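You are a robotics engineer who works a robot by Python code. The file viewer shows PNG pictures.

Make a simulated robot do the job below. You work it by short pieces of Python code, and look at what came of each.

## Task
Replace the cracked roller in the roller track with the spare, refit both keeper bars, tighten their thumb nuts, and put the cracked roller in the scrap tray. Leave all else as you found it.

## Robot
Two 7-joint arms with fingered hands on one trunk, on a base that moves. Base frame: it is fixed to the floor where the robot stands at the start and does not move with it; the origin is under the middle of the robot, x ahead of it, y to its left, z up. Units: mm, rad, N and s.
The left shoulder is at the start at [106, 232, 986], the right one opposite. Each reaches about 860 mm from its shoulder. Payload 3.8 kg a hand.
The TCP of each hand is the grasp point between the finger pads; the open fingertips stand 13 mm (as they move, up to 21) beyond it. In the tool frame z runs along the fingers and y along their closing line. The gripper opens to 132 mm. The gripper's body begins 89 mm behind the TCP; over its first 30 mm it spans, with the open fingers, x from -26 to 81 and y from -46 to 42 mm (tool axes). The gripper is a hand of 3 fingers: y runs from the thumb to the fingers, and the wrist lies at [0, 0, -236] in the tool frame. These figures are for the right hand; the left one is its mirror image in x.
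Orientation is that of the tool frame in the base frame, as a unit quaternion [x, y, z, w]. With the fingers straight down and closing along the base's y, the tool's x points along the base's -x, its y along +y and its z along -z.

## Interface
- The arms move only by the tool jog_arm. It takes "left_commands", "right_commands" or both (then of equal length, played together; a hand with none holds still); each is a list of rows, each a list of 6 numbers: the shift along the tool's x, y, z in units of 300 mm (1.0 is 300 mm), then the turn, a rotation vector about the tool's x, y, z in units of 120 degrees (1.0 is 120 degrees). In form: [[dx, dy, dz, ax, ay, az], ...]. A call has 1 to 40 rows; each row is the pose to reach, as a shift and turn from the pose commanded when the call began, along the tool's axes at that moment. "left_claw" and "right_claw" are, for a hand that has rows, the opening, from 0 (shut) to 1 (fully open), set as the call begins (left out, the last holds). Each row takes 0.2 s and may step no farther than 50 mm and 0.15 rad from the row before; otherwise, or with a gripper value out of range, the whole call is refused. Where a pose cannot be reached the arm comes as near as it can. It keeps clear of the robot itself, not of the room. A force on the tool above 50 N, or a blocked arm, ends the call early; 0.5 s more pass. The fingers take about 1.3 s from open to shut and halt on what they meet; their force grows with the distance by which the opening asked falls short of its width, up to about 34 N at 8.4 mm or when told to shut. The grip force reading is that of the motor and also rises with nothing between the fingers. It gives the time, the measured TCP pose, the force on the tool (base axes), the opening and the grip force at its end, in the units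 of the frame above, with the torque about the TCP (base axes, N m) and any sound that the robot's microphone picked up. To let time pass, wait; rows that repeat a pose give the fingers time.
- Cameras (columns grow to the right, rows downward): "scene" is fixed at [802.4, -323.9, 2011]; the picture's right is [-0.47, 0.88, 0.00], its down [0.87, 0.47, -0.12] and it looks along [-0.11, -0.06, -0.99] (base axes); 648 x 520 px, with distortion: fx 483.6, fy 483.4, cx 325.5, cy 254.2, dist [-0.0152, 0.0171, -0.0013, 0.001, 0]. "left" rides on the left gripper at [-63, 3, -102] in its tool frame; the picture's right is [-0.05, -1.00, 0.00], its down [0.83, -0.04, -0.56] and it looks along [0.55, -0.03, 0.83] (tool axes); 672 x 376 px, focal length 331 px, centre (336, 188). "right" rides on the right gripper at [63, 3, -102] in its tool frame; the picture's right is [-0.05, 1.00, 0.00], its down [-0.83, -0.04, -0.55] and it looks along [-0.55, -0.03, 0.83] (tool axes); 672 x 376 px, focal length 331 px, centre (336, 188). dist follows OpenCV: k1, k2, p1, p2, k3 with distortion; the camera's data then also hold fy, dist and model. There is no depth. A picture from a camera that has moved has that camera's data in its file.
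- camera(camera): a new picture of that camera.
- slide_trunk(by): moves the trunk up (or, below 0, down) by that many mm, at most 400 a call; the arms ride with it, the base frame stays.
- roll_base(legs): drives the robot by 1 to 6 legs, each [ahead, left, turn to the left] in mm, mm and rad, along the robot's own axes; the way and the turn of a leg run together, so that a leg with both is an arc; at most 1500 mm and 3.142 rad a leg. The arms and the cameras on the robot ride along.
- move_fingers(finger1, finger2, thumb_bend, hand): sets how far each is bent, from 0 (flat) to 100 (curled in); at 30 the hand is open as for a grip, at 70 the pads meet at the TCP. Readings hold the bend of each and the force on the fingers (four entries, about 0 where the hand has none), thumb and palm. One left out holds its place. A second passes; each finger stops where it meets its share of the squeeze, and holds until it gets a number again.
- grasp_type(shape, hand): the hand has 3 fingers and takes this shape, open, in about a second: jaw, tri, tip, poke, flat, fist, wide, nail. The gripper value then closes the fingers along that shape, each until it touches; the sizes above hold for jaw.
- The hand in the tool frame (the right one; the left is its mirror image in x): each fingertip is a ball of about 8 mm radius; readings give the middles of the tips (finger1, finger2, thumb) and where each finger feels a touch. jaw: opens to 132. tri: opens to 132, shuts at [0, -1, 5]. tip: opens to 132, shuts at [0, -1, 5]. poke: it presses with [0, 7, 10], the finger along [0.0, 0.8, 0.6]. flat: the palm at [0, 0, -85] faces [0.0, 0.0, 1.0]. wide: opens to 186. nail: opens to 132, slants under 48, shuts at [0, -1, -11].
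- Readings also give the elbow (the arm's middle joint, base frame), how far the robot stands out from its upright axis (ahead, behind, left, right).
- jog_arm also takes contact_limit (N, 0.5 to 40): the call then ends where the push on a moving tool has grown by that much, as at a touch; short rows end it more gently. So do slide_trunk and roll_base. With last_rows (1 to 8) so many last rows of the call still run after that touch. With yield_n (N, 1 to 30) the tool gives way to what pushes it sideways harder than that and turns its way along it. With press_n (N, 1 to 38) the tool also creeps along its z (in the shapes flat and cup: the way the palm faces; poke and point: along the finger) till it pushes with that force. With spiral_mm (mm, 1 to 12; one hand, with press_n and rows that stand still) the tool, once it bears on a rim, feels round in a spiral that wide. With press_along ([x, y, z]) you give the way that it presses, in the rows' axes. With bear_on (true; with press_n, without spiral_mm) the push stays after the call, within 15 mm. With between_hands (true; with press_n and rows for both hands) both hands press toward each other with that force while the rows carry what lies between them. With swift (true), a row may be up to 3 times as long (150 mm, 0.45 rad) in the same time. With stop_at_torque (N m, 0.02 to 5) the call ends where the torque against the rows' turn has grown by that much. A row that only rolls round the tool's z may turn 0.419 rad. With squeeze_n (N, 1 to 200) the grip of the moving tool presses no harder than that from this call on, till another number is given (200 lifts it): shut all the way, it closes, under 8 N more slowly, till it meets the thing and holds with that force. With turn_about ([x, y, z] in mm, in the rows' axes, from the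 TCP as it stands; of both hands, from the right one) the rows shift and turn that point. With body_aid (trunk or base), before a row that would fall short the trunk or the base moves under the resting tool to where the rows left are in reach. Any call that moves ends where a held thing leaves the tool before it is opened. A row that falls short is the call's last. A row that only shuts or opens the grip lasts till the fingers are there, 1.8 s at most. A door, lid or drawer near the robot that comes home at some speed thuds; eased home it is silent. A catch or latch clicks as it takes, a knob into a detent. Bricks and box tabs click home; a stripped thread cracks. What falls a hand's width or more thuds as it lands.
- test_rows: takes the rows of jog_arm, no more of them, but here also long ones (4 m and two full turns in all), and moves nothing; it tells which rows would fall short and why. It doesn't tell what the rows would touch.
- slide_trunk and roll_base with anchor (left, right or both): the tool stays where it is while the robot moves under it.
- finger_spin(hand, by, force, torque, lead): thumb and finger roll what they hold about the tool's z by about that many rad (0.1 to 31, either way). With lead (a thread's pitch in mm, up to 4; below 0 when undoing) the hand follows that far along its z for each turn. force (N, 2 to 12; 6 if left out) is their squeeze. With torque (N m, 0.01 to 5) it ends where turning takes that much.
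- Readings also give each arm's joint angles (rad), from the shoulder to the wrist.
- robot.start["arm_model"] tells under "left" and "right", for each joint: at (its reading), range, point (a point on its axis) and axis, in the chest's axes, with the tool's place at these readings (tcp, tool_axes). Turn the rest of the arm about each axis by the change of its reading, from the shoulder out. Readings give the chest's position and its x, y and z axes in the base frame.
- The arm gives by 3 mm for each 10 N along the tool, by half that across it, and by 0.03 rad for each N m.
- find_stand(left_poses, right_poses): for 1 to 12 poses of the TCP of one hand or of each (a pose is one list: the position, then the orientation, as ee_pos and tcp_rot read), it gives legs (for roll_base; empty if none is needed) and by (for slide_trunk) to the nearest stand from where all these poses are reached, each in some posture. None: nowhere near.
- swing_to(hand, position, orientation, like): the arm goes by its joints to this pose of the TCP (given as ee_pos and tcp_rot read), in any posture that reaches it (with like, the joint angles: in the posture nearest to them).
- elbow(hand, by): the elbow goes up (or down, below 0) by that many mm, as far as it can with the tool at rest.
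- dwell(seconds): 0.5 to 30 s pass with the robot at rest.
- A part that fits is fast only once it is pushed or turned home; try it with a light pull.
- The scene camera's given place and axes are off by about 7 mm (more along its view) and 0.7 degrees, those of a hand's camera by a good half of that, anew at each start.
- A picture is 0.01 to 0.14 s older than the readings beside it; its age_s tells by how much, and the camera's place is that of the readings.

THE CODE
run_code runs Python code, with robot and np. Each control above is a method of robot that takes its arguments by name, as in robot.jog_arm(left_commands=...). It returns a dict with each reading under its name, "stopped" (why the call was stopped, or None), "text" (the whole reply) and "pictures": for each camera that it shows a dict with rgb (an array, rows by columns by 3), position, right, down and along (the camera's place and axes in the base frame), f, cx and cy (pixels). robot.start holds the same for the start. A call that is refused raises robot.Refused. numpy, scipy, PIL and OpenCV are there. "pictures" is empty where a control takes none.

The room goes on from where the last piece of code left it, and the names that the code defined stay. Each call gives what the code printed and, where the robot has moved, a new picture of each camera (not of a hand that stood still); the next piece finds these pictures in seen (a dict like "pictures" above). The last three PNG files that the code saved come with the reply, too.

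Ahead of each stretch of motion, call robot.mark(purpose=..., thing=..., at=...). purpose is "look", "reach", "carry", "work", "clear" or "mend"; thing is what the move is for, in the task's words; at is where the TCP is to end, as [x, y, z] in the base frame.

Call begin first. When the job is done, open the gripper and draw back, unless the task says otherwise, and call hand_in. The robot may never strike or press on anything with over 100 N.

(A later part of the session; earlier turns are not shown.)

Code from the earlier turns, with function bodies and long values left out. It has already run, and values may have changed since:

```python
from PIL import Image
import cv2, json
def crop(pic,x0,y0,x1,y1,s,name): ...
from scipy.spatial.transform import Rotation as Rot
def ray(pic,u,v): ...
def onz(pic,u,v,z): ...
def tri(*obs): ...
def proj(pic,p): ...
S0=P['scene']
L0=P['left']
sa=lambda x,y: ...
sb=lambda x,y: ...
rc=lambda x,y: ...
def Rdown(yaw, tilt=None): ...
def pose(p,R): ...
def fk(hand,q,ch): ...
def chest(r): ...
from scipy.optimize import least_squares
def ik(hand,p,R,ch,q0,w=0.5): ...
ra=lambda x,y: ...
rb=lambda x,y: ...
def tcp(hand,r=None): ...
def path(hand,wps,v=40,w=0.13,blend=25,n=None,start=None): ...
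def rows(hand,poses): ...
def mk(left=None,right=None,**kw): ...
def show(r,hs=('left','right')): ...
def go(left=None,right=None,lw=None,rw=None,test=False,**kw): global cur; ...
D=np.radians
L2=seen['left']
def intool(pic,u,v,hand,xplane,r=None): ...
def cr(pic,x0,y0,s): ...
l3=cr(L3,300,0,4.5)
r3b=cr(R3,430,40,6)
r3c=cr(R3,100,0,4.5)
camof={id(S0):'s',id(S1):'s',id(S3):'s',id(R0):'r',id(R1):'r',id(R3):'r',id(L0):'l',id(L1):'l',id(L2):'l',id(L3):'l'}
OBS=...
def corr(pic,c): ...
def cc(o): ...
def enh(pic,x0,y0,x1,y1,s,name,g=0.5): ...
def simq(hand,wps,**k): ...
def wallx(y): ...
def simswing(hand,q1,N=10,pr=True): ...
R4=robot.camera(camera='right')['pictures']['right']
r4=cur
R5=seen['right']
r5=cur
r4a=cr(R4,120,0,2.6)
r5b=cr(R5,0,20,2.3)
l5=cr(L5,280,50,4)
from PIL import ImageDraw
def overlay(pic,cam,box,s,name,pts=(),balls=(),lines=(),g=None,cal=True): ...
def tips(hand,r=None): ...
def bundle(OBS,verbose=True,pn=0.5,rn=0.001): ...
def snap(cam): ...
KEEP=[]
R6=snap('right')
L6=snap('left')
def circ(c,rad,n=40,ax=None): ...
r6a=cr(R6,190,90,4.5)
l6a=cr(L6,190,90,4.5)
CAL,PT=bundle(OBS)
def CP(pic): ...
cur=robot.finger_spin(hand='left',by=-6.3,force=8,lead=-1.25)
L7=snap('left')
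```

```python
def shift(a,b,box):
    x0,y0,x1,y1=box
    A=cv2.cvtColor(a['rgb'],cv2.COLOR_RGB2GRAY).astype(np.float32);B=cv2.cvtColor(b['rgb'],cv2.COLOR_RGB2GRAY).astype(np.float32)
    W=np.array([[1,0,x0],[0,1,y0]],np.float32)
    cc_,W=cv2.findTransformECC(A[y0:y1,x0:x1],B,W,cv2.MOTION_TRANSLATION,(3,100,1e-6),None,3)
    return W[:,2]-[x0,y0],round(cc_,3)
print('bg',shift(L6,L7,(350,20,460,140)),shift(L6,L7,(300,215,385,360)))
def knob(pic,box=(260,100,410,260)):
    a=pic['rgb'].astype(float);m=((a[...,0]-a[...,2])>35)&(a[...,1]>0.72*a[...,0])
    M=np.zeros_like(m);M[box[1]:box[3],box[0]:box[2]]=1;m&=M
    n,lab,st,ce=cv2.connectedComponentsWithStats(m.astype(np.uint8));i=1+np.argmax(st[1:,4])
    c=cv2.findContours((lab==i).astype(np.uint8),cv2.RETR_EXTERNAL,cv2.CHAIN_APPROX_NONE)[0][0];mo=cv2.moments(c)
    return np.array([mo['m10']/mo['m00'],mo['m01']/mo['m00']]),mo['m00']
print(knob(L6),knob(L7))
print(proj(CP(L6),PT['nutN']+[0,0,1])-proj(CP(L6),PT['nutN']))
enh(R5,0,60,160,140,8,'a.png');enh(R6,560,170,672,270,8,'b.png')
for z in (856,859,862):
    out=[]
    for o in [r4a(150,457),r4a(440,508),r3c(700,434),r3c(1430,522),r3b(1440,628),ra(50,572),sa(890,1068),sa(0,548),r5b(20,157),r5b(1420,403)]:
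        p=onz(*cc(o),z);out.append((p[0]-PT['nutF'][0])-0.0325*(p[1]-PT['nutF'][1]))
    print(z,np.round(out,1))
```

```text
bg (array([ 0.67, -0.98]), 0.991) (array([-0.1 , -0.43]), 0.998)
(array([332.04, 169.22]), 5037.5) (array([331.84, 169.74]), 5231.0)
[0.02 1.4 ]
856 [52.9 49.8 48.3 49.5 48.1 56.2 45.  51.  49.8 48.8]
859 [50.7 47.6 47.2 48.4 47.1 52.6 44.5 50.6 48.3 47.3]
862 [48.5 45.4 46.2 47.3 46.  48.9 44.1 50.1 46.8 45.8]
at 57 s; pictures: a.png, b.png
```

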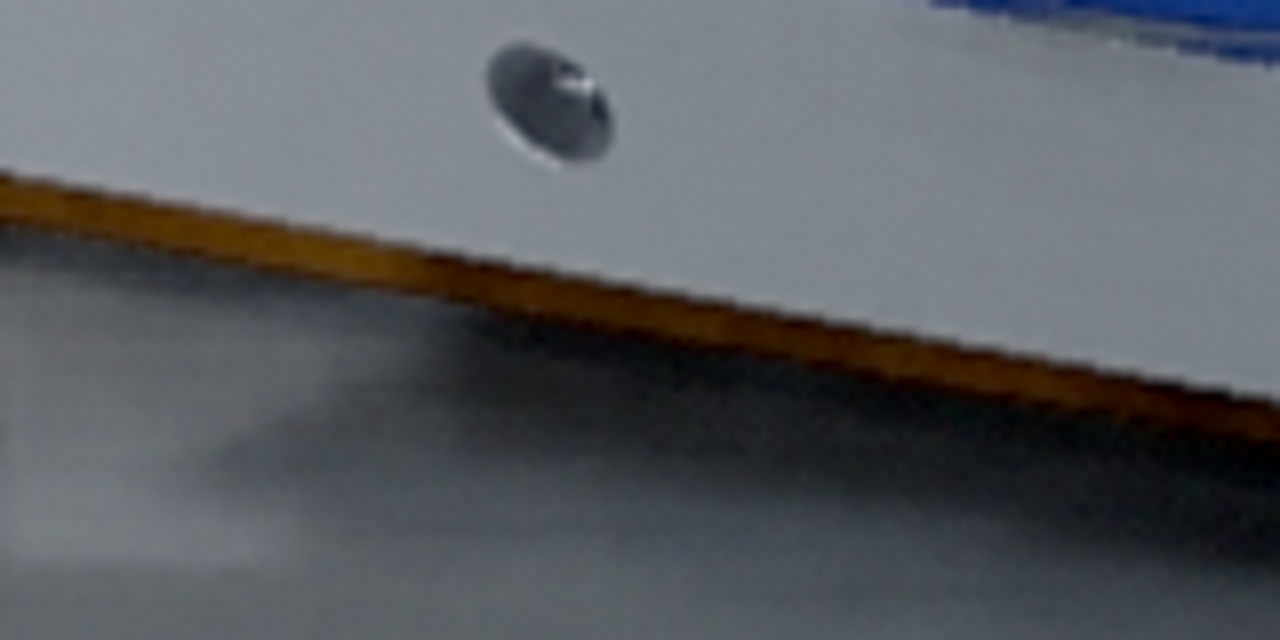

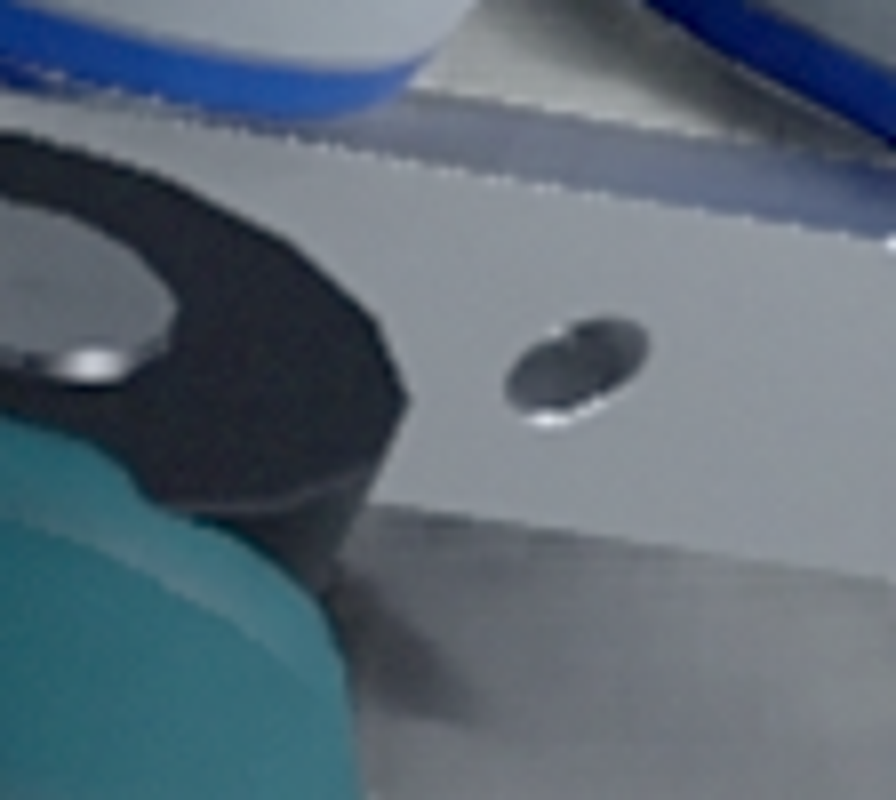

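```python
def spin(hand,**k):
    global cur
    cur=robot.finger_spin(hand=hand,**k);show(cur,[hand]);return cur
spin('left',by=-19,force=8,lead=-1.4)
L8=snap('left');r8=cur
print('bg',shift(L6,L8,(350,20,460,140)),knob(L8))
overlay(L8,'l',(190,90,480,270),4.5,'b.png',balls=[(t,8) for t in tips('left')],g=0.6,lines=[circ(PT['nutN']+[0,0,dz],16) for dz in (5.6,)],pts=[PT['nutN']+[0,0,dz] for dz in (0,4,8)])
```

```text
t 126.5 stopped: None
left [ 722.5 -328.1  948.1] yaw 148.8 z [   -7    -9 -1000] F [-0.7, 1.0, 0.4] M [-0.02, 0.0, 0.02] w 31.6 g 0.1 q [1.436, 0.73, -1.065, 2.22, -1.632, 1.737, 2.634]
  > fingers rolled: -16.755
  > strokes: 6
Traceback (most recent call last):
  File "code26", line 7, in <module>
    print('bg',shift(L6,L8,(350,20,460,140)),knob(L8))
               ~~~~~^^^^^^^^^^^^^^^^^^^^^^^^
  File "code25", line 8, in shift
    cc_,W=cv2.findTransformECC(A[y0:y1,x0:x1],B,W,cv2.MOTION_TRANSLATION,(3,100,1e-6),None,3)
          ~~~~~~~~~~~~~~~~~~~~^^^^^^^^^^^^^^^^^^^^^^^^^^^^^^^^^^^^^^^^^^^^^^^^^^^^^^^^^^^^^^^
cv2.error: OpenCV(4.12.0) /io/opencv/modules/video/src/ecc.cpp:589: error: (-7:Iterations do not converge) The algorithm stopped before its convergence. The correlation is going to be minimized. Images may be uncorrelated or non-overlapped in function 'findTransformECC'
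at 127 s; pictures: scene, left
```

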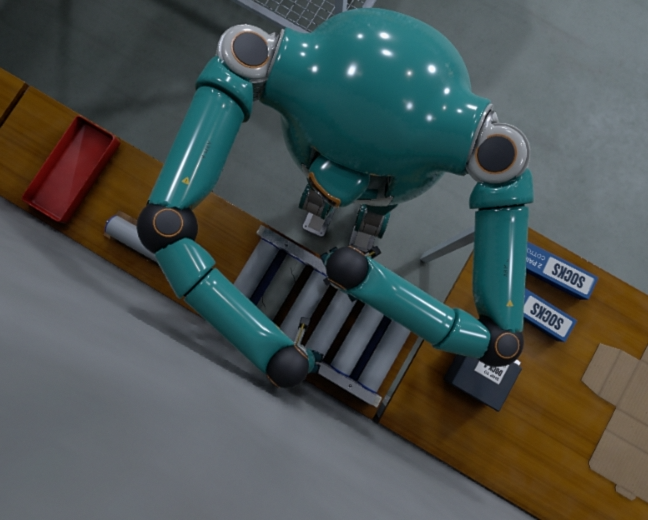

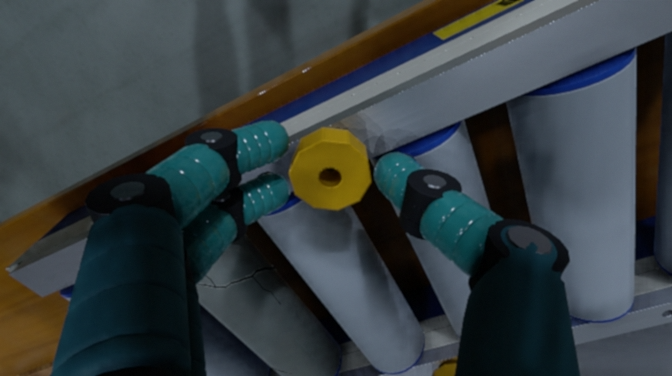

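```python
print(cur['text'])
overlay(L8,'l',(190,90,480,270),4.5,'b.png',balls=[(t,8) for t in tips('left')],g=0.6,lines=[circ(PT['nutN']+[0,0,dz],16) for dz in (4,)],pts=[PT['nutN']+[0,0,dz] for dz in (0,4,8)])
```

```text
clock: 126.5
left_ee_pos: [722.5, -328.1, 948.1]
left_tcp_rot: [0.963, -0.269, -0.002, 0.005]
left_ft_force: [-0.7, 1.0, 0.4]
left_mean force: [-0.1, 0.16, -0.35]
left_moment: [-0.02, 0.0, 0.02]
left_width: 31.6
left_gripper_force: 0.1
left_shape: tip
left_bend: [60.0, 60.0, 60.0]
left_finger forces: [0.1, 0.1, 0.0, 0.1, 0.0, 0.0]
left_fingertips: [[-11.7, 23.7, 5.1], [11.8, 25.4, 5.9], [-0.3, -26.5, 4.9]]
left_joint angles: [1.436, 0.73, -1.065, 2.22, -1.632, 1.737, 2.634]
left_elbow: [702.5, -31.4, 1135.9]
right_ee_pos: [917.1, -335.2, 943.0]
right_tcp_rot: [-0.103, 0.995, -0.004, 0.002]
right_ft_force: [-0.7, -0.3, 0.9]
right_mean force: [-0.14, 0.2, 0.03]
right_moment: [0.0, 0.0, 0.01]
right_width: 41.2
right_gripper_force: 0.1
right_shape: tip
right_bend: [57.0, 57.0, 58.0]
right_finger forces: [0.0, 0.0, 0.0, 0.0, 0.1, 0.0]
right_fingertips: [[11.7, 28.9, 5.4], [-11.3, 29.6, 5.0], [0.0, -29.3, 3.8]]
right_joint angles: [1.883, 0.487, -1.574, 1.299, -1.337, 1.36, 2.669]
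right_elbow: [809.3, -606.5, 1239.4]
trunk travel left (down, up): [-469.0, 13.0]
robot x, y, heading: [422.8, -426.0, 0.146]
stands out: [549.0, 280.0, 414.0, 314.0]
chest position: [416.8, -428.7, 1173.7]
chest axes: [[0.9729, 0.1424, -0.1822], [-0.1448, 0.9895, 0.0], [0.1803, 0.0264, 0.9833]]
fingers rolled: -16.755
strokes: 6
at 127 s; pictures: b.png
```

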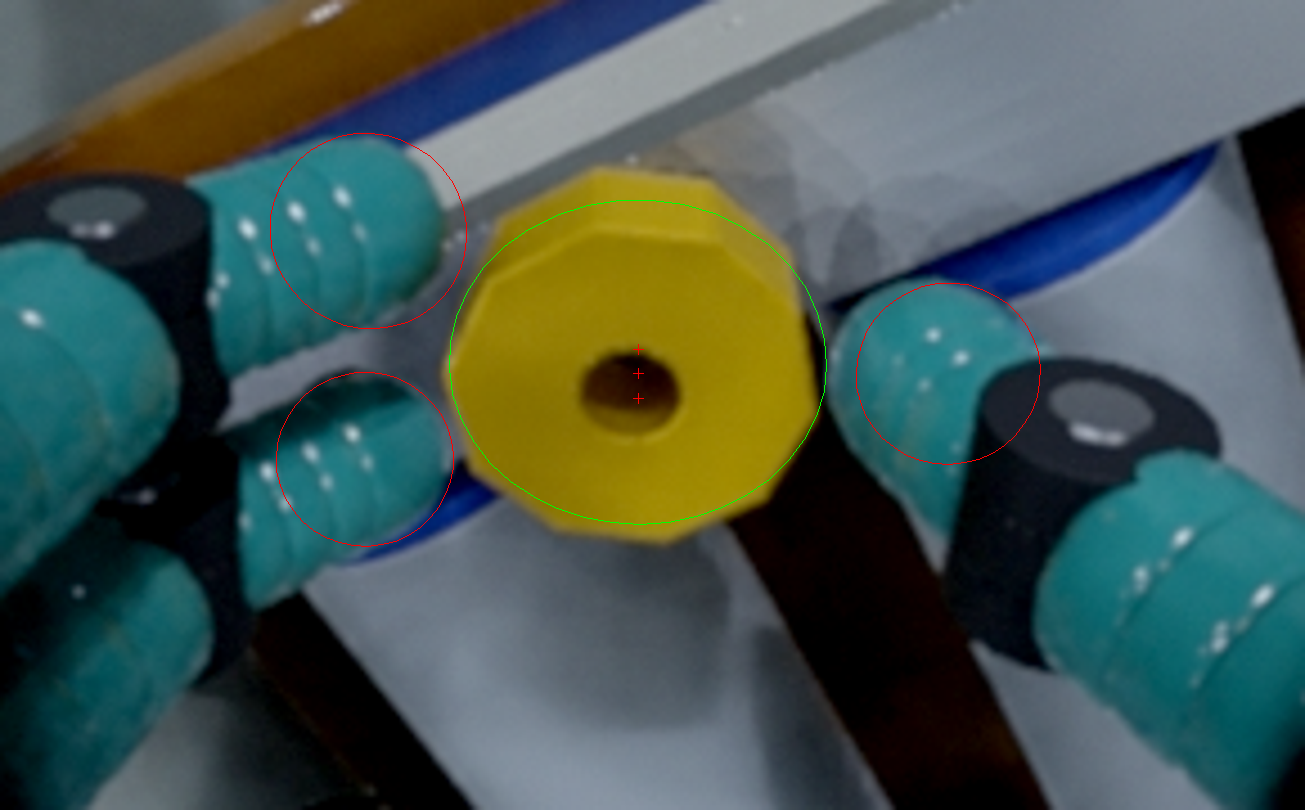

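```python
spin('left',by=-16,force=8,lead=-1.5)
L9=snap('left');r9=cur
overlay(L9,'l',(190,90,480,270),4.5,'b.png',balls=[(t,8) for t in tips('left')],g=0.6,lines=[circ(PT['nutN']+[0,0,dz],16) for dz in (9,)],pts=[PT['nutN']+[0,0,dz] for dz in (4,8,12)])
```

```text
t 143.4 stopped: it has come off its thread and is still held
left [ 721.4 -327.   953.5] yaw 149.0 z [   -2    -8 -1000] F [-0.4, 0.1, -0.9] M [0.03, 0.0, -0.04] w 22.0 g 8.0 q [1.471, 0.747, -1.082, 2.225, -1.611, 1.71, 2.642]
  > fingers rolled: -3.142
  > strokes: 2
  > stopped: it has come off its thread and is still held
at 143 s; pictures: scene, left, b.png
```

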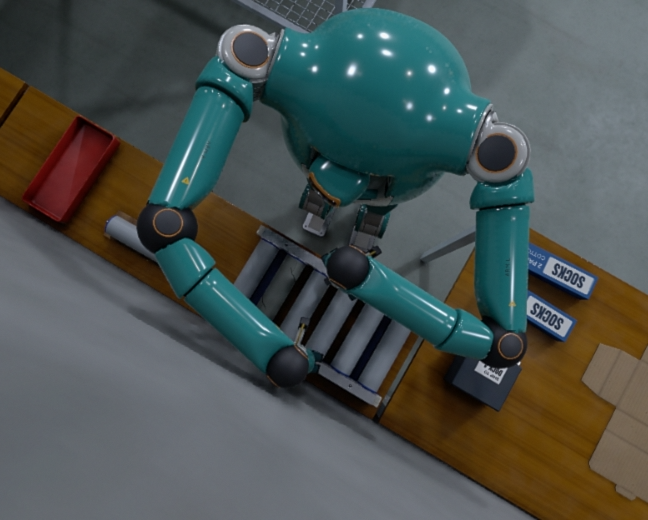

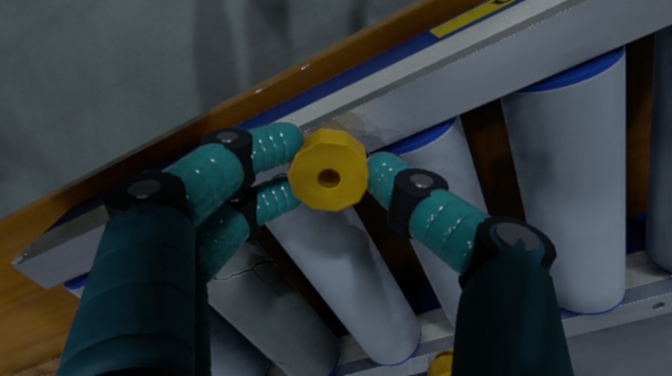

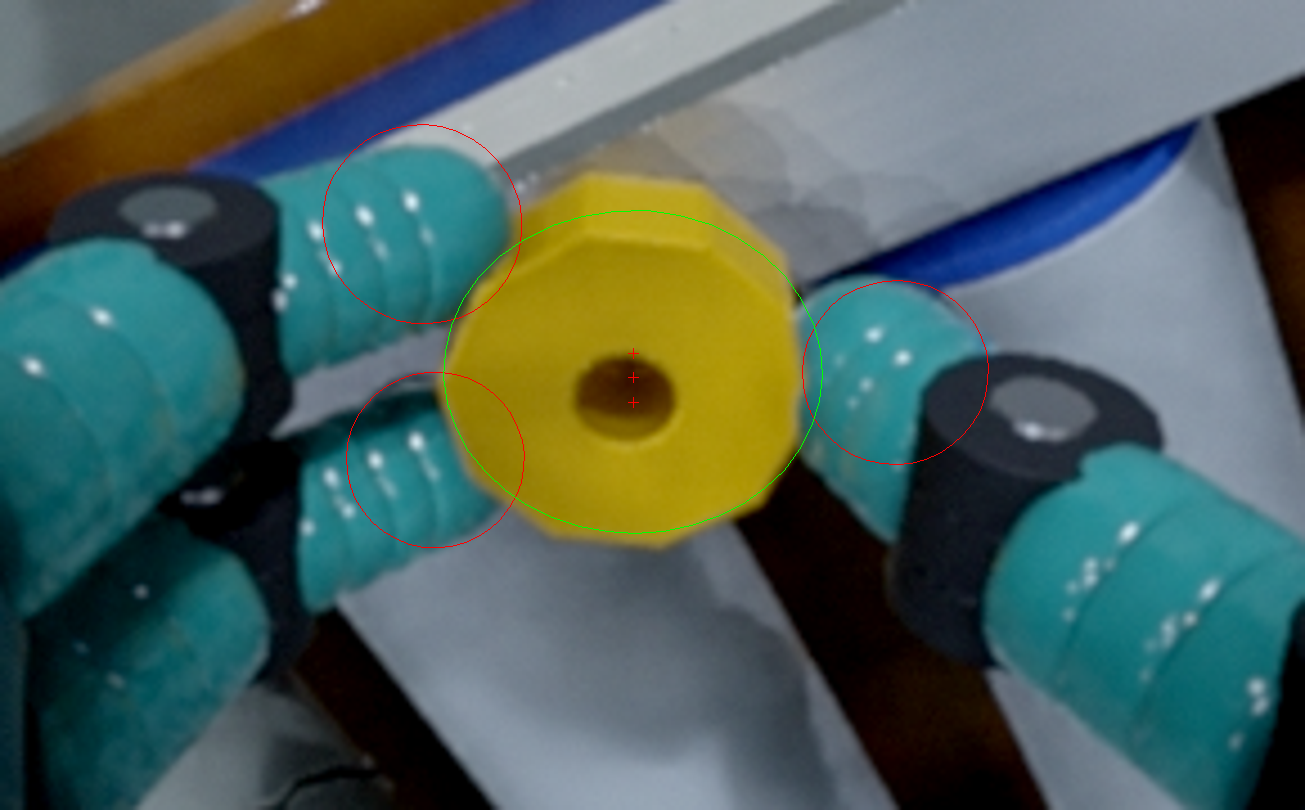

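```python
CAL,PT=CAL,PT
print('table corner',tri(cc((S0,497,210)),cc((L0,456,121)),cc((L2,412,153.5))))
print('sock2 top corner',tri(cc((S0,489,295)),cc((L2,628,90))),tri(cc((S0,501,276)),cc((L2,570,91))))
def ortho(pic,z,x0,x1,y0,y1,s,name,g=None,grid=50):
    q=CP(pic);H=int((x1-x0)*s);W=int((y1-y0)*s)
    X,Y=np.meshgrid(x1-(np.arange(H)+.5)/s,y1-(np.arange(W)+.5)/s,indexing='ij')
    Pp=np.stack([X,Y,np.full_like(X,z)],-1)-q['position']
    zc=Pp@q['along'];x=Pp@q['right']/zc;y=Pp@q['down']/zc
    if 'dist' in q:
        k1,k2,p1,p2,k3=q['dist'];r2=x*x+y*y;k=1+k1*r2+k2*r2*r2
        x,y=x*k+2*p1*x*y+p2*(r2+2*x*x),y*k+p1*(r2+2*y*y)+2*p2*x*y
    a=cv2.remap(pic['rgb'],(q['cx']+q['f']*x).astype(np.float32),(q['cy']+q.get('fy',q['f'])*y).astype(np.float32),cv2.INTER_CUBIC)
    if g: a=(np.clip((a/255.)**g*1.2-0.15,0,1)*255).astype(np.uint8)
    im=Image.fromarray(a);d=ImageDraw.Draw(im)
    if grid:
        for gx in np.arange(np.ceil(x0/grid)*grid,x1,grid):
            for gy in np.arange(np.ceil(y0/grid)*grid,y1,grid):
                u,v=(y1-gy)*s,(x1-gx)*s;d.line([u-3,v,u+3,v],fill='lime');d.line([u,v-3,u,v+3],fill='lime')
            d.text((2,(x1-gx)*s-5),str(int(gx)),fill='yellow')
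        for gy in np.arange(np.ceil(y0/grid)*grid,y1,grid): d.text(((y1-gy)*s-10,2),str(int(gy)),fill='yellow')
    if name: im.save(name)
    return im
ortho(S0,861,380,1000,-250,250,1.8,'a.png',g=0.7)
ortho(S0,861,650,1000,-1150,-450,2,'b.png',g=0.7)
```

```text
table corner (array([390.72, -72.2 , 858.57]), array([4.36, 1.78, 2.79]))
sock2 top corner (array([594.65,  -7.6 , 897.12]), array([0.2, 0.2])) (array([540.67,  -2.44, 892.21]), array([1.13, 1.13]))
at 143 s; pictures: a.png, b.png
```

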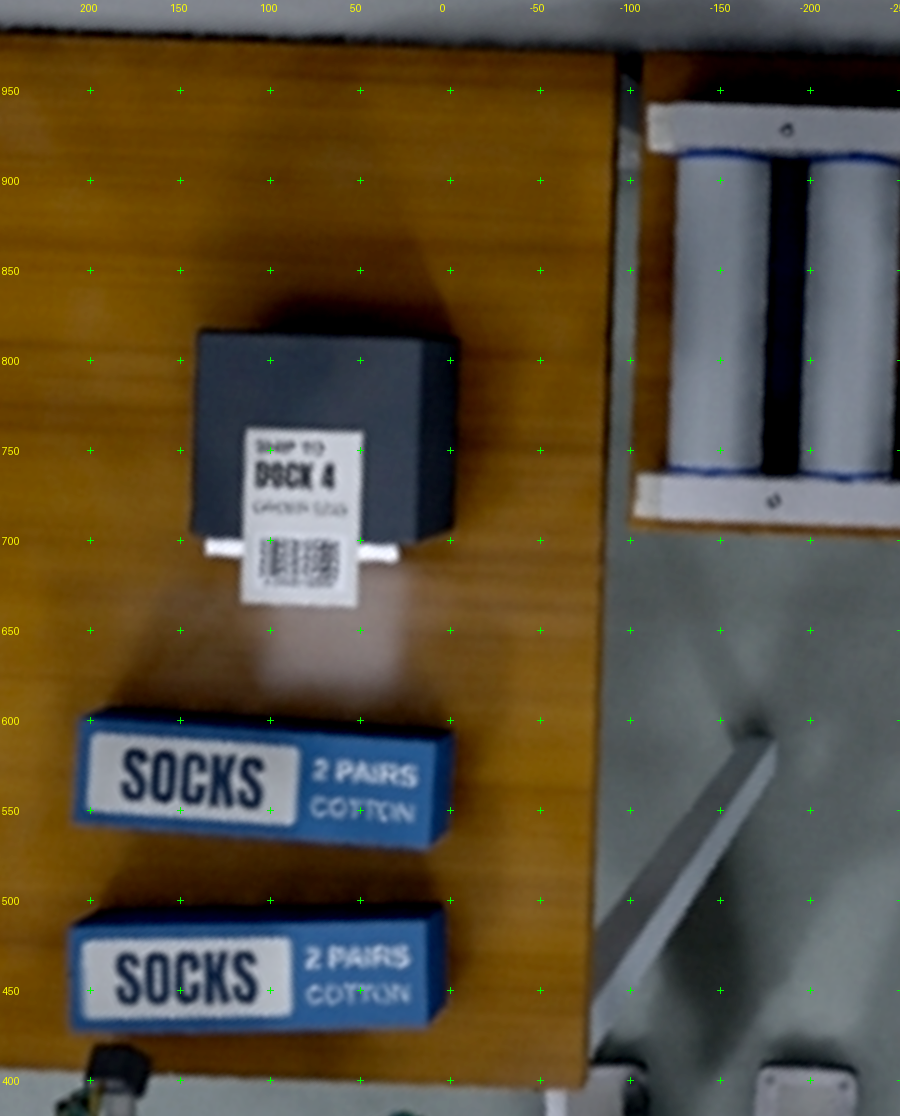

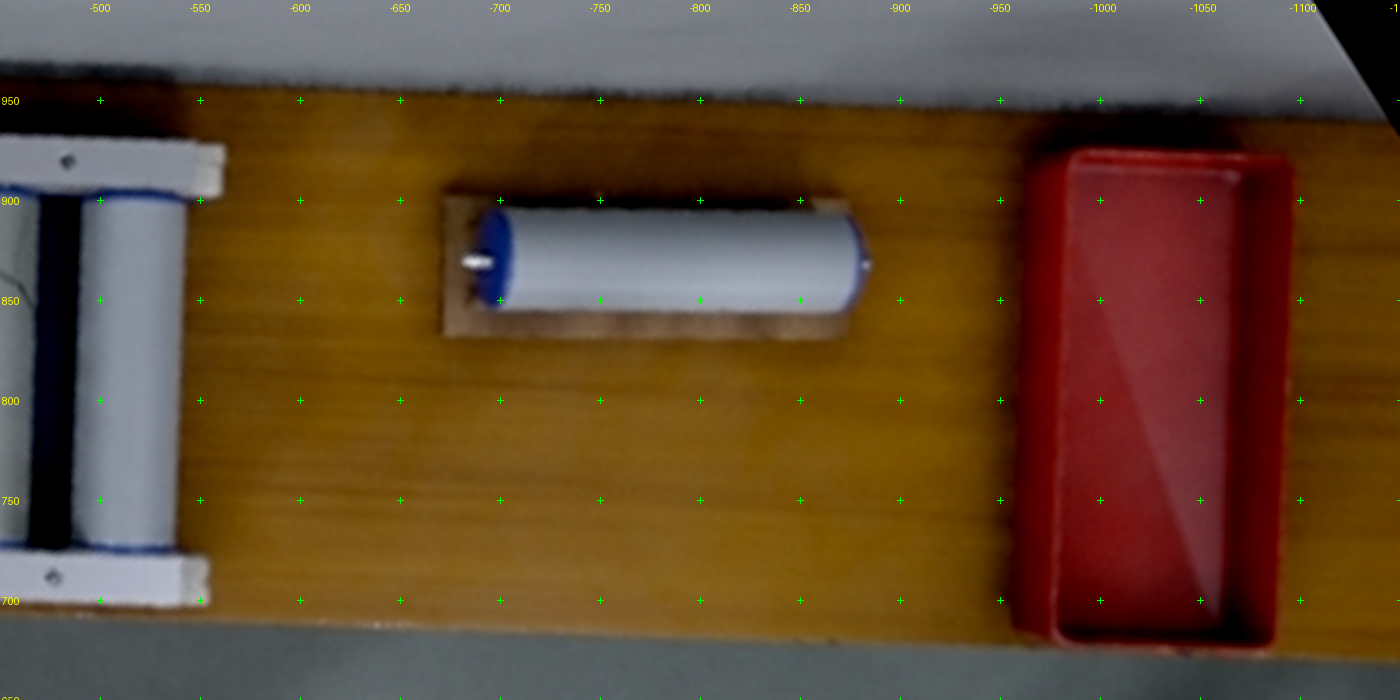

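```python
CMD={}
_tcp=tcp
def start_of(hand):
    p,R=_tcp(hand)
    if hand in CMD:
        cp,cR=CMD[hand]
        if np.linalg.norm(cp-p)<8 and (cR*R.inv()).magnitude()<0.05: return cp,cR
    return p,R
def rows(hand,poses):
    p0,R=start_of(hand)
    return [list(map(float,np.r_[R.inv().apply(p-p0)/300,(R.inv()*Q).as_rotvec()/np.radians(120)])) for p,Q in poses]
def plan(left=None,right=None,n=0,hold=0,**pk):
    W={h:x for h,x in (('left',left),('right',right)) if x is not None}
    N=max([len(path(h,x,start=start_of(h),**pk)) for h,x in W.items()]+[n])
    out={}
    for h,x in W.items():
        ps=path(h,x,n=N,start=start_of(h),**pk);out[h]=ps+[ps[-1]]*hold
    return out
def run(PL,lw=None,rw=None,test=False,quiet=False,trust=0.25,**kw):
    global cur
    a={h+'_commands':rows(h,ps) for h,ps in PL.items()}
    if test:
        print(len(list(a.values())[0]),'rows',robot.test_rows(**a)['text'].split('\n')[0]);return
    if lw is not None:a['left_claw']=lw/132
    if rw is not None:a['right_claw']=rw/132
    cur=robot.jog_arm(**a,**kw)
    for h,ps in PL.items():
        if cur['stopped'] or 'press_n' in kw or 'yield_n' in kw: CMD.pop(h,None)
        else:
            p,R=_tcp(h);cp,cR=ps[-1]
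            k=trust if np.linalg.norm(cur[h+'_ft_force'][:2])<2.5 and abs(cur[h+'_ft_force'][2])<3 else 0
            CMD[h]=(cp+k*(p-cp),Rot.from_rotvec(k*(R*cR.inv()).as_rotvec())*cR)
    if not quiet: show(cur,list(PL))
    return cur
def go(left=None,right=None,**kw):
    pk={k:kw.pop(k) for k in ('v','w','blend','n','hold') if k in kw}
    return run(plan(left,right,**pk),**kw)
def show(r,hs=('left','right')):
    print('t',r['clock'],'stopped:',r['stopped'])
    for h in hs:
        p,R=_tcp(h,r);y=R.apply([0,1,0]);z=R.apply([0,0,1])
        print(h,p,'yaw %.1f'%np.degrees(np.arctan2(-y[0],y[1])),'z',np.round(z*1000).astype(int),'F',r.get(h+'_mean force',r[h+'_ft_force']),'M',r[h+'_moment'],'w',r[h+'_width'],'g',r[h+'_gripper_force'],'ff',r[h+'_finger forces'],'q',r[h+'_joint angles'])
    known=('clock','left_','right_','trunk','robot x','stands','chest','left joints','right joints','stopped')
    for l in r['text'].split('\n'):
        if not l.startswith(known): print('  >',l)
pN_off,RN_off=tcp('left')
W=[([721.2,-327.4,975],None),([715,-310,995],Rdown(D(149))),([640,-55,965],Rdown(D(155))),([635,-42,892],Rdown(D(155)))]
go(left=W,test=True)
robot.mark(purpose='carry',thing='near thumb nut',at=[635,-42,878])
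go(left=[W[0]],v=10,contact_limit=5)
if not cur['stopped']: go(left=W[1:],blend=30)
```

```text
12 rows every row is in reach
t 144.8 stopped: None
left [ 721.8 -328.7  974.6] yaw 149.0 z [   -2    -8 -1000] F [1.1, 0.4, 0.1] M [-0.03, 0.03, 0.02] w 23.0 g 34.1 ff [17.0, 17.8, 0.0, 0.1, 32.0, 0.0] q [1.508, 0.752, -1.045, 2.224, -1.552, 1.733, 2.651]
t 147.6 stopped: None
left [636.6 -43.8 891.9] yaw 154.8 z [    1    -4 -1000] F [-0.1, 0.5, -0.8] M [0.0, -0.01, 0.02] w 22.9 g 34.2 ff [17.5, 18.1, 0.0, 0.0, 31.8, 0.0] q [0.688, 1.803, -0.817, 2.438, -1.653, 1.185, 1.916]
at 148 s; pictures: scene, left
```

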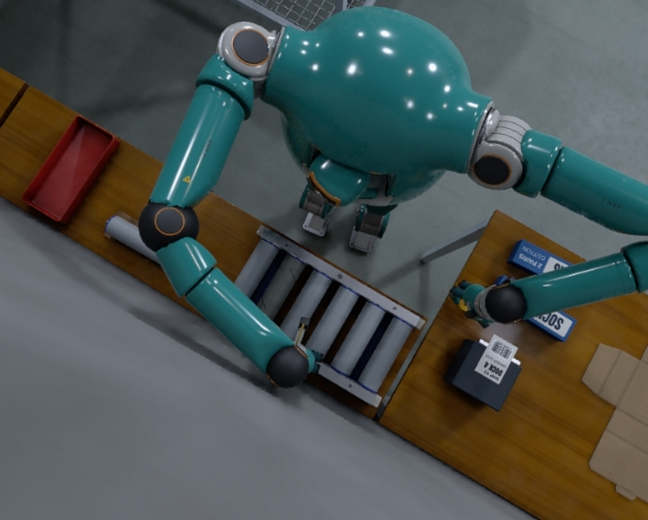

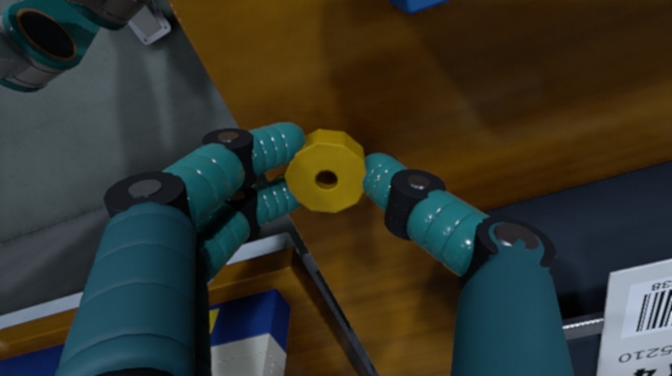

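```python
Lnut_held=seen['left'];camof[id(Lnut_held)]='l';r_nut_held=cur
go(left=[([635.5,-42.5,868],Rdown(D(155)))],v=4,contact_limit=3)
print(cur['left_fingertips'])
```

```text
t 149.4 stopped: stopped in row 7 (left hand): the force on the tool changed by as much as was asked; the commanded pose now lies on the row's line, as far along as the tool got
left [635.9 -43.7 875.9] yaw 154.8 z [   -1    -4 -1000] F [-1.2, 0.3, 1.4] M [-0.02, -0.02, 0.0] w 23.1 g 34.4 ff [18.7, 19.1, 0.1, 0.0, 33.7, 0.1] q [0.661, 1.77, -0.836, 2.426, -1.709, 1.176, 1.93]
[[-11.9, 18.0, 5.5], [12.1, 17.6, 4.1], [0.0, -19.2, 3.3]]
at 149 s; pictures: scene, left
```

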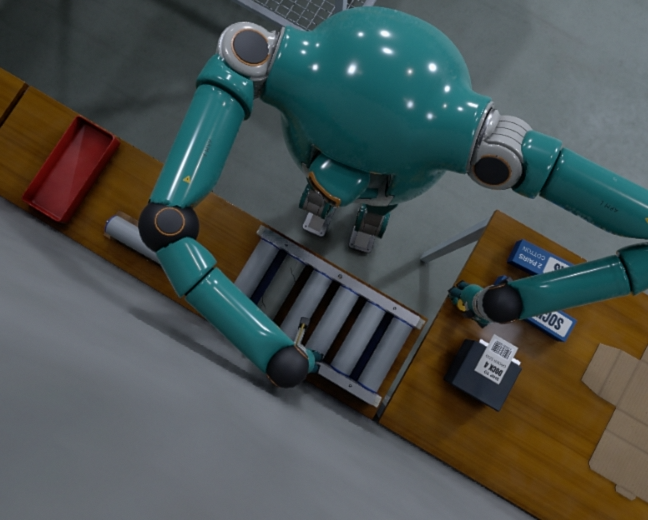

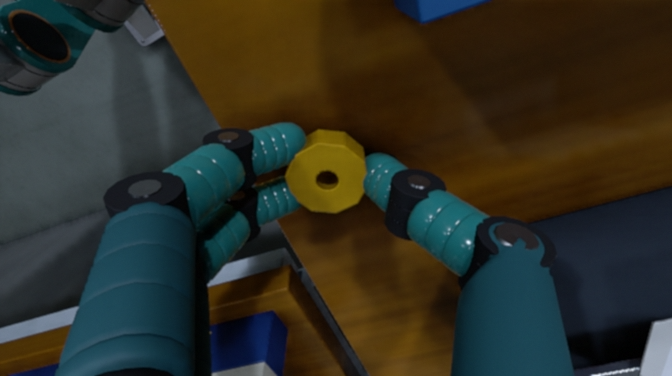

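```python
pN_park,RN_park=tcp('left')
robot.mark(purpose='clear',thing='near thumb nut',at=[636,-44,930])
p,R=pN_park,RN_park
run({'left':[(p,R)]*2+[(p+[0,0,z],R) for z in (5,18,38,55)]},lw=44)
Lpark=snap('left')
W=[([655,-100,975],Rdown(D(140))),([720.6,-328,985],Rdown(D(88)))]
go(left=W,test=True)
simq('left',W)
```

```text
t 151.8 stopped: None
left [634.8 -41.7 933.3] yaw 154.8 z [    0    -2 -1000] F [0.2, 0.3, -0.9] M [-0.02, 0.01, -0.02] w 45.3 g 0.2 ff [0.0, 0.1, 0.0, 0.1, 0.1, 0.1] q [0.738, 1.902, -0.745, 2.461, -1.496, 1.21, 1.866]
11 rows every row is in reach
[639. -53. 941.] [ 0.77  1.87 -0.72  2.47 -1.48  1.26  1.85] 0.0 0.04 [ 415.  125. 1266.]
[646. -75. 957.] [ 0.85  1.78 -0.69  2.49 -1.45  1.38  1.85] 0.0 0.03 [ 435.  129. 1247.]
[ 656. -104.  973.] [ 0.97  1.64 -0.68  2.5  -1.43  1.51  1.86] 0.0 0.02 [ 470.  130. 1222.]
[ 665. -135.  977.] [ 1.07  1.49 -0.72  2.5  -1.44  1.61  1.87] 0.0 0.02 [ 513.  123. 1197.]
[ 674. -166.  978.] [ 1.16  1.34 -0.77  2.49 -1.46  1.68  1.87] 0.0 0.03 [ 556.  107. 1179.]
[ 683. -197.  979.] [ 1.24  1.2  -0.82  2.46 -1.48  1.73  1.86] 0.0 0.05 [ 596.   85. 1166.]
[ 692. -228.  981.] [ 1.3   1.07 -0.86  2.42 -1.49  1.76  1.82] 0.0 0.09 [ 631.   59. 1158.]
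[ 701. -259.  982.] [ 1.36  0.95 -0.91  2.37 -1.51  1.78  1.77] 0.0 0.15 [ 660.   30. 1154.]
[ 710. -291.  983.] [ 1.41  0.84 -0.95  2.3  -1.53  1.8   1.7 ] 0.0 0.21 [ 684.   -0. 1152.]
[ 717. -316.  984.] [ 1.45  0.76 -0.97  2.25 -1.54  1.8   1.63] 0.0 0.2 [ 701.  -25. 1151.]
[ 721. -328.  985.] [ 1.47  0.72 -0.98  2.22 -1.55  1.81  1.59] 0.0 0.2 [ 707.  -37. 1152.]
at 152 s; pictures: scene, left
```

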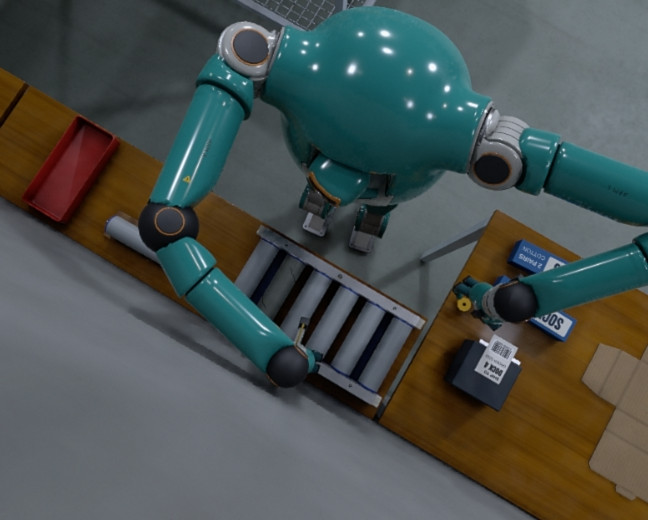

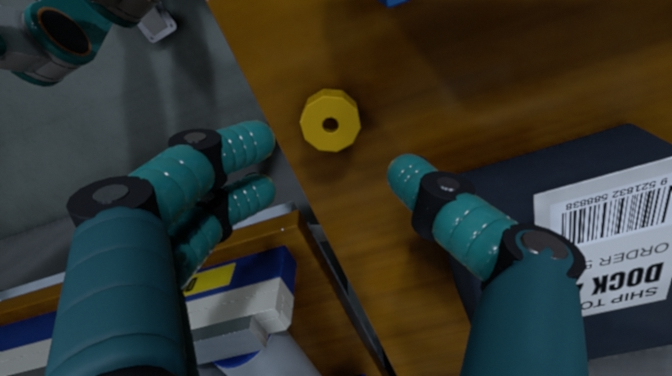

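```python
robot.mark(purpose='reach',thing='near keeper bar',at=[720.6,-328,985])
go(left=W,blend=40)
L10=snap('left');r10=cur
# track frame
U=(PT['pinNL']-PT['pinNR']+PT['pinFL']-PT['pinFR']);U[2]=0;U/=np.linalg.norm(U);V=np.array([U[1],-U[0],0]);print('U',U*1000,'V from nuts',(PT['nutF']-PT['nutN']))
O=(PT['nutN']+PT['nutF'])/2;O[2]=0
def T2B(v,u,z): return O+v*V+u*U+[0,0,z]
def B2T(p): d=np.array(p)-O;return np.array([d@V,d@U,d[2]])
# silhouettes: (obs, roller index, side)
sil=[(l3(400,256),3,-1),(l3(1000,289),3,-1),(l3(400,357),2,1),(l3(950,388),2,1),(l3(400,590),2,-1),(l3(900,612),2,-1),(l3(400,652),1,1),(l3(850,675),1,1),(l3(300,851),1,-1),(l3(400,1072),0,-1),
(l5(500,110),3,-1),(l5(500,246),2,1),(l5(450,554),2,-1),(l5(450,872),1,-1),(l5(450,1103),0,-1),(l6a(1000,149),3,-1),(l6a(1100,297),2,1),(l6a(950,700),2,-1),
(r4a(555,240),0,-1),(r4a(705,240),0,1),(r4a(765,240),1,-1),(r4a(931,240),1,1),(r4a(978,240),2,-1),(r4a(1164,240),2,1),
(r5b(553,60),2,-1),(r5b(765,60),2,1),(r5b(860,60),3,-1),(r5b(1073,60),3,1),(r5b(466,40),1,1)]
def f(x):
    u0,pitch,za,rad=x;res=[]
    for o,i,sd in sil:
        c,d=ray(*cc(o));c=B2T(c);d=np.array([d@U,d[2]]);d/=np.linalg.norm(d)
        ax=np.array([u0+(i-2.5)*pitch,za]);w=c[1:]-ax
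        res.append((w[0]*(-d[1])+w[1]*d[0])-sd*rad)
    return res
s=least_squares(f,[0,70,905,24],loss='soft_l1');print(s.x,np.round(s.fun,1))
crop(L10,270,40,420,200,7,'a.png')
```

```text
t 154.4 stopped: None
left [ 720.6 -327.   984.4] yaw 88.2 z [    0     6 -1000] F [-0.7, -0.4, 0.4] M [0.03, 0.04, -0.03] w 45.3 g 0.1 ff [0.0, 0.0, 0.0, 0.0, 0.0, 0.0] q [1.532, 0.754, -1.059, 2.215, -1.525, 1.731, 1.593]
U [ 32.88 999.46   0.  ] V from nuts [195.72  -6.83   0.3 ]
[ -0.21  69.78 906.79  24.17] [-0.3  0.2 -0.  -0.1 -0.4  0.1  0.5 -0.  -0.2 -0.5  1.2  0.7  0.8 -0.1 -0.3 -0.1 -0.2 -0.2  1.3  0.1 -0.6 -0.  -0.6  0.4  0.1 -0.1  0.4 -1.2 -0.4]
at 154 s; pictures: scene, left, a.png
```

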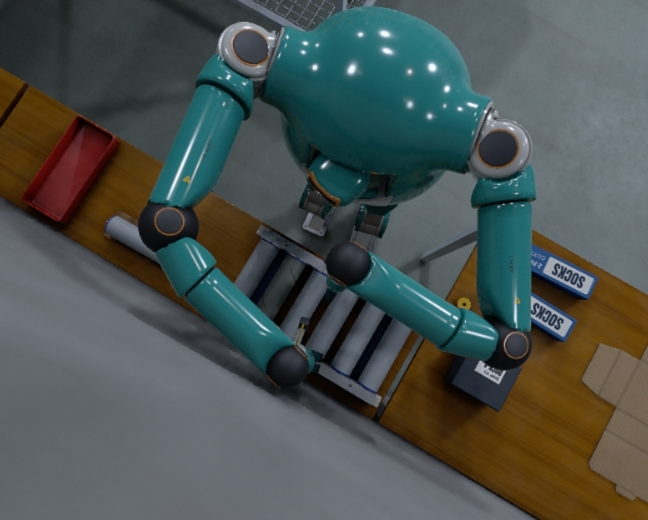

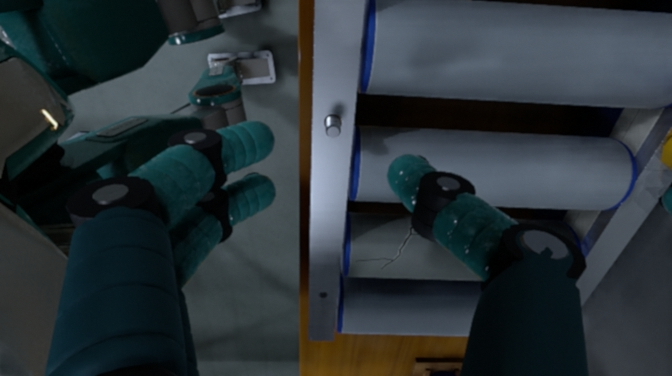

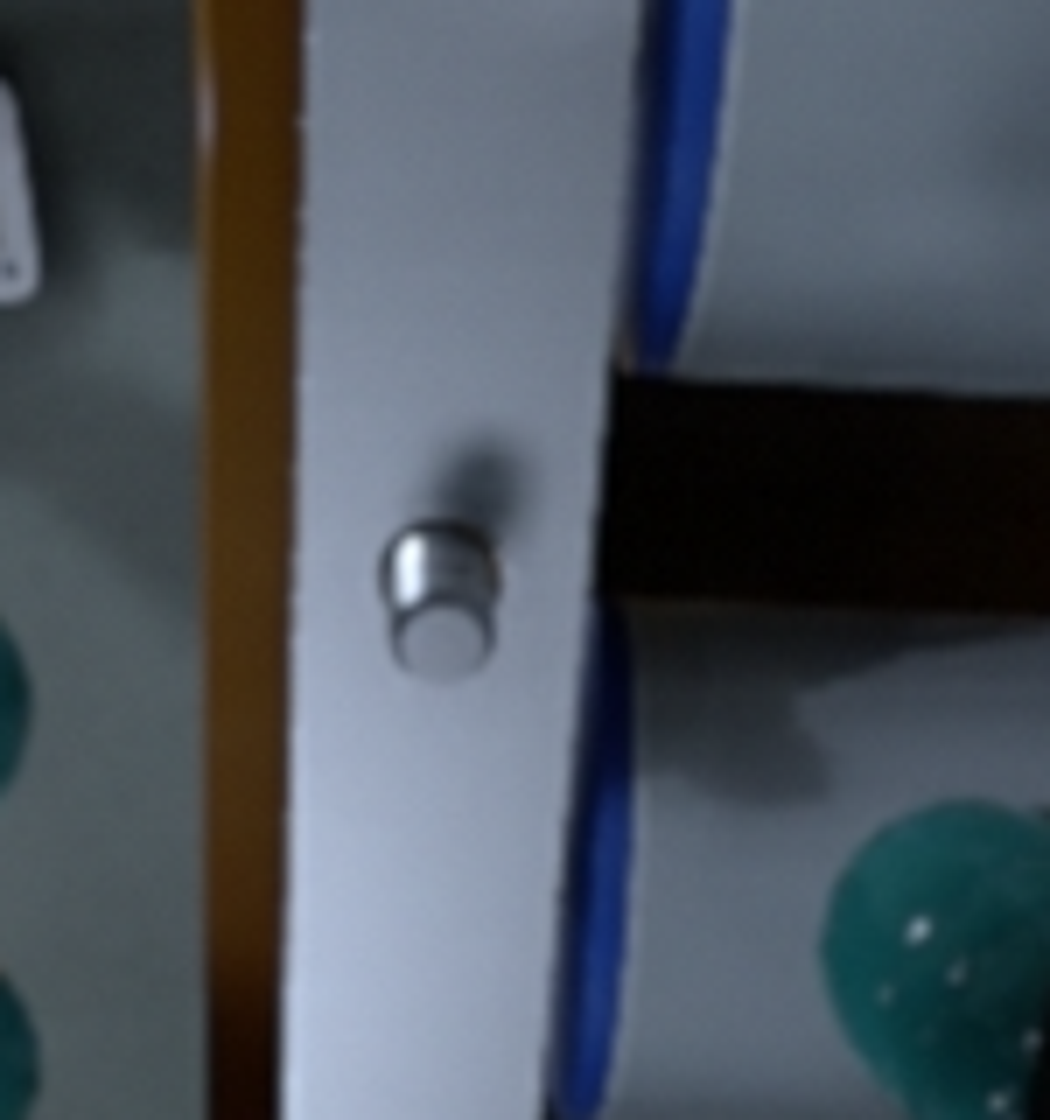

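```python
def intool(pic,u,v,hand,xplane,r):
    p,R=_tcp(hand,r);o,d=ray(CP(pic),u,v);o=R.inv().apply(o-p);d=R.inv().apply(d)
    return o+d*(xplane-o[0])/d[0]
for w in (9,10,11):
    print(w,'f1 dip',intool(R5,471,141,'right',12+w,r5),'f2 dip',intool(R5,459,202,'right',-12+w,r5))
for n,u,v,x in [('t dip',191,189,9.5),('t pip',77,258,10.5),('t pip out',30,282,10.5),('f pip',560,205,22.5),('f pip out',609,222,22.5)]:
    print(n,intool(R5,u,v,'right',x,r5))
for n,u,v,x in [('t dip',96,193,9.5),('t pip',66,262,10.5),('t pip out',17,290,10.5),('f pip',597,214,22.5),('f pip out',649,232,22.5)]:
    print('open',n,intool(R4,u,v,'right',x,r4))
for n,u,v,x in [('t pip',517,235,-10.5),('t pip out',556,252,-10.5),('f pip',143,188,-22.5),('f pip out',104,199,-22.5)]:
    print('left shut on nut',n,intool(L9,u,v,'left',x,r9))
enh(R5,0,140,280,376,4,'a.png')
crop(seen['scene'],230,290,360,410,8,'b.png')
```

```text
9 f1 dip [ 21.    45.21 -14.81] f2 dip [ -3.    46.   -12.15]
10 f1 dip [ 22.    44.41 -16.79] f2 dip [ -2.    45.46 -13.47]
11 f1 dip [ 23.    43.61 -18.76] f2 dip [ -1.    44.93 -14.79]
t dip [  9.5  -41.04 -15.76]
t pip [ 10.5  -57.55 -45.88]
t pip out [ 10.5  -63.72 -52.99]
f pip [ 22.5   51.94 -48.27]
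f pip out [ 22.5   57.81 -54.02]
open t dip [  9.5  -70.79 -15.48]
open t pip [ 10.5  -58.   -46.71]
open t pip out [ 10.5  -63.43 -54.74]
open f pip [ 22.5   58.37 -50.5 ]
open f pip out [ 22.5   64.01 -56.06]
left shut on nut t pip [-10.5  -47.08 -42.09]
left shut on nut t pip out [-10.5  -54.17 -47.99]
left shut on nut f pip [-22.5   44.6  -43.89]
left shut on nut f pip out [-22.5   50.61 -48.47]
at 154 s; pictures: a.png, b.png
```

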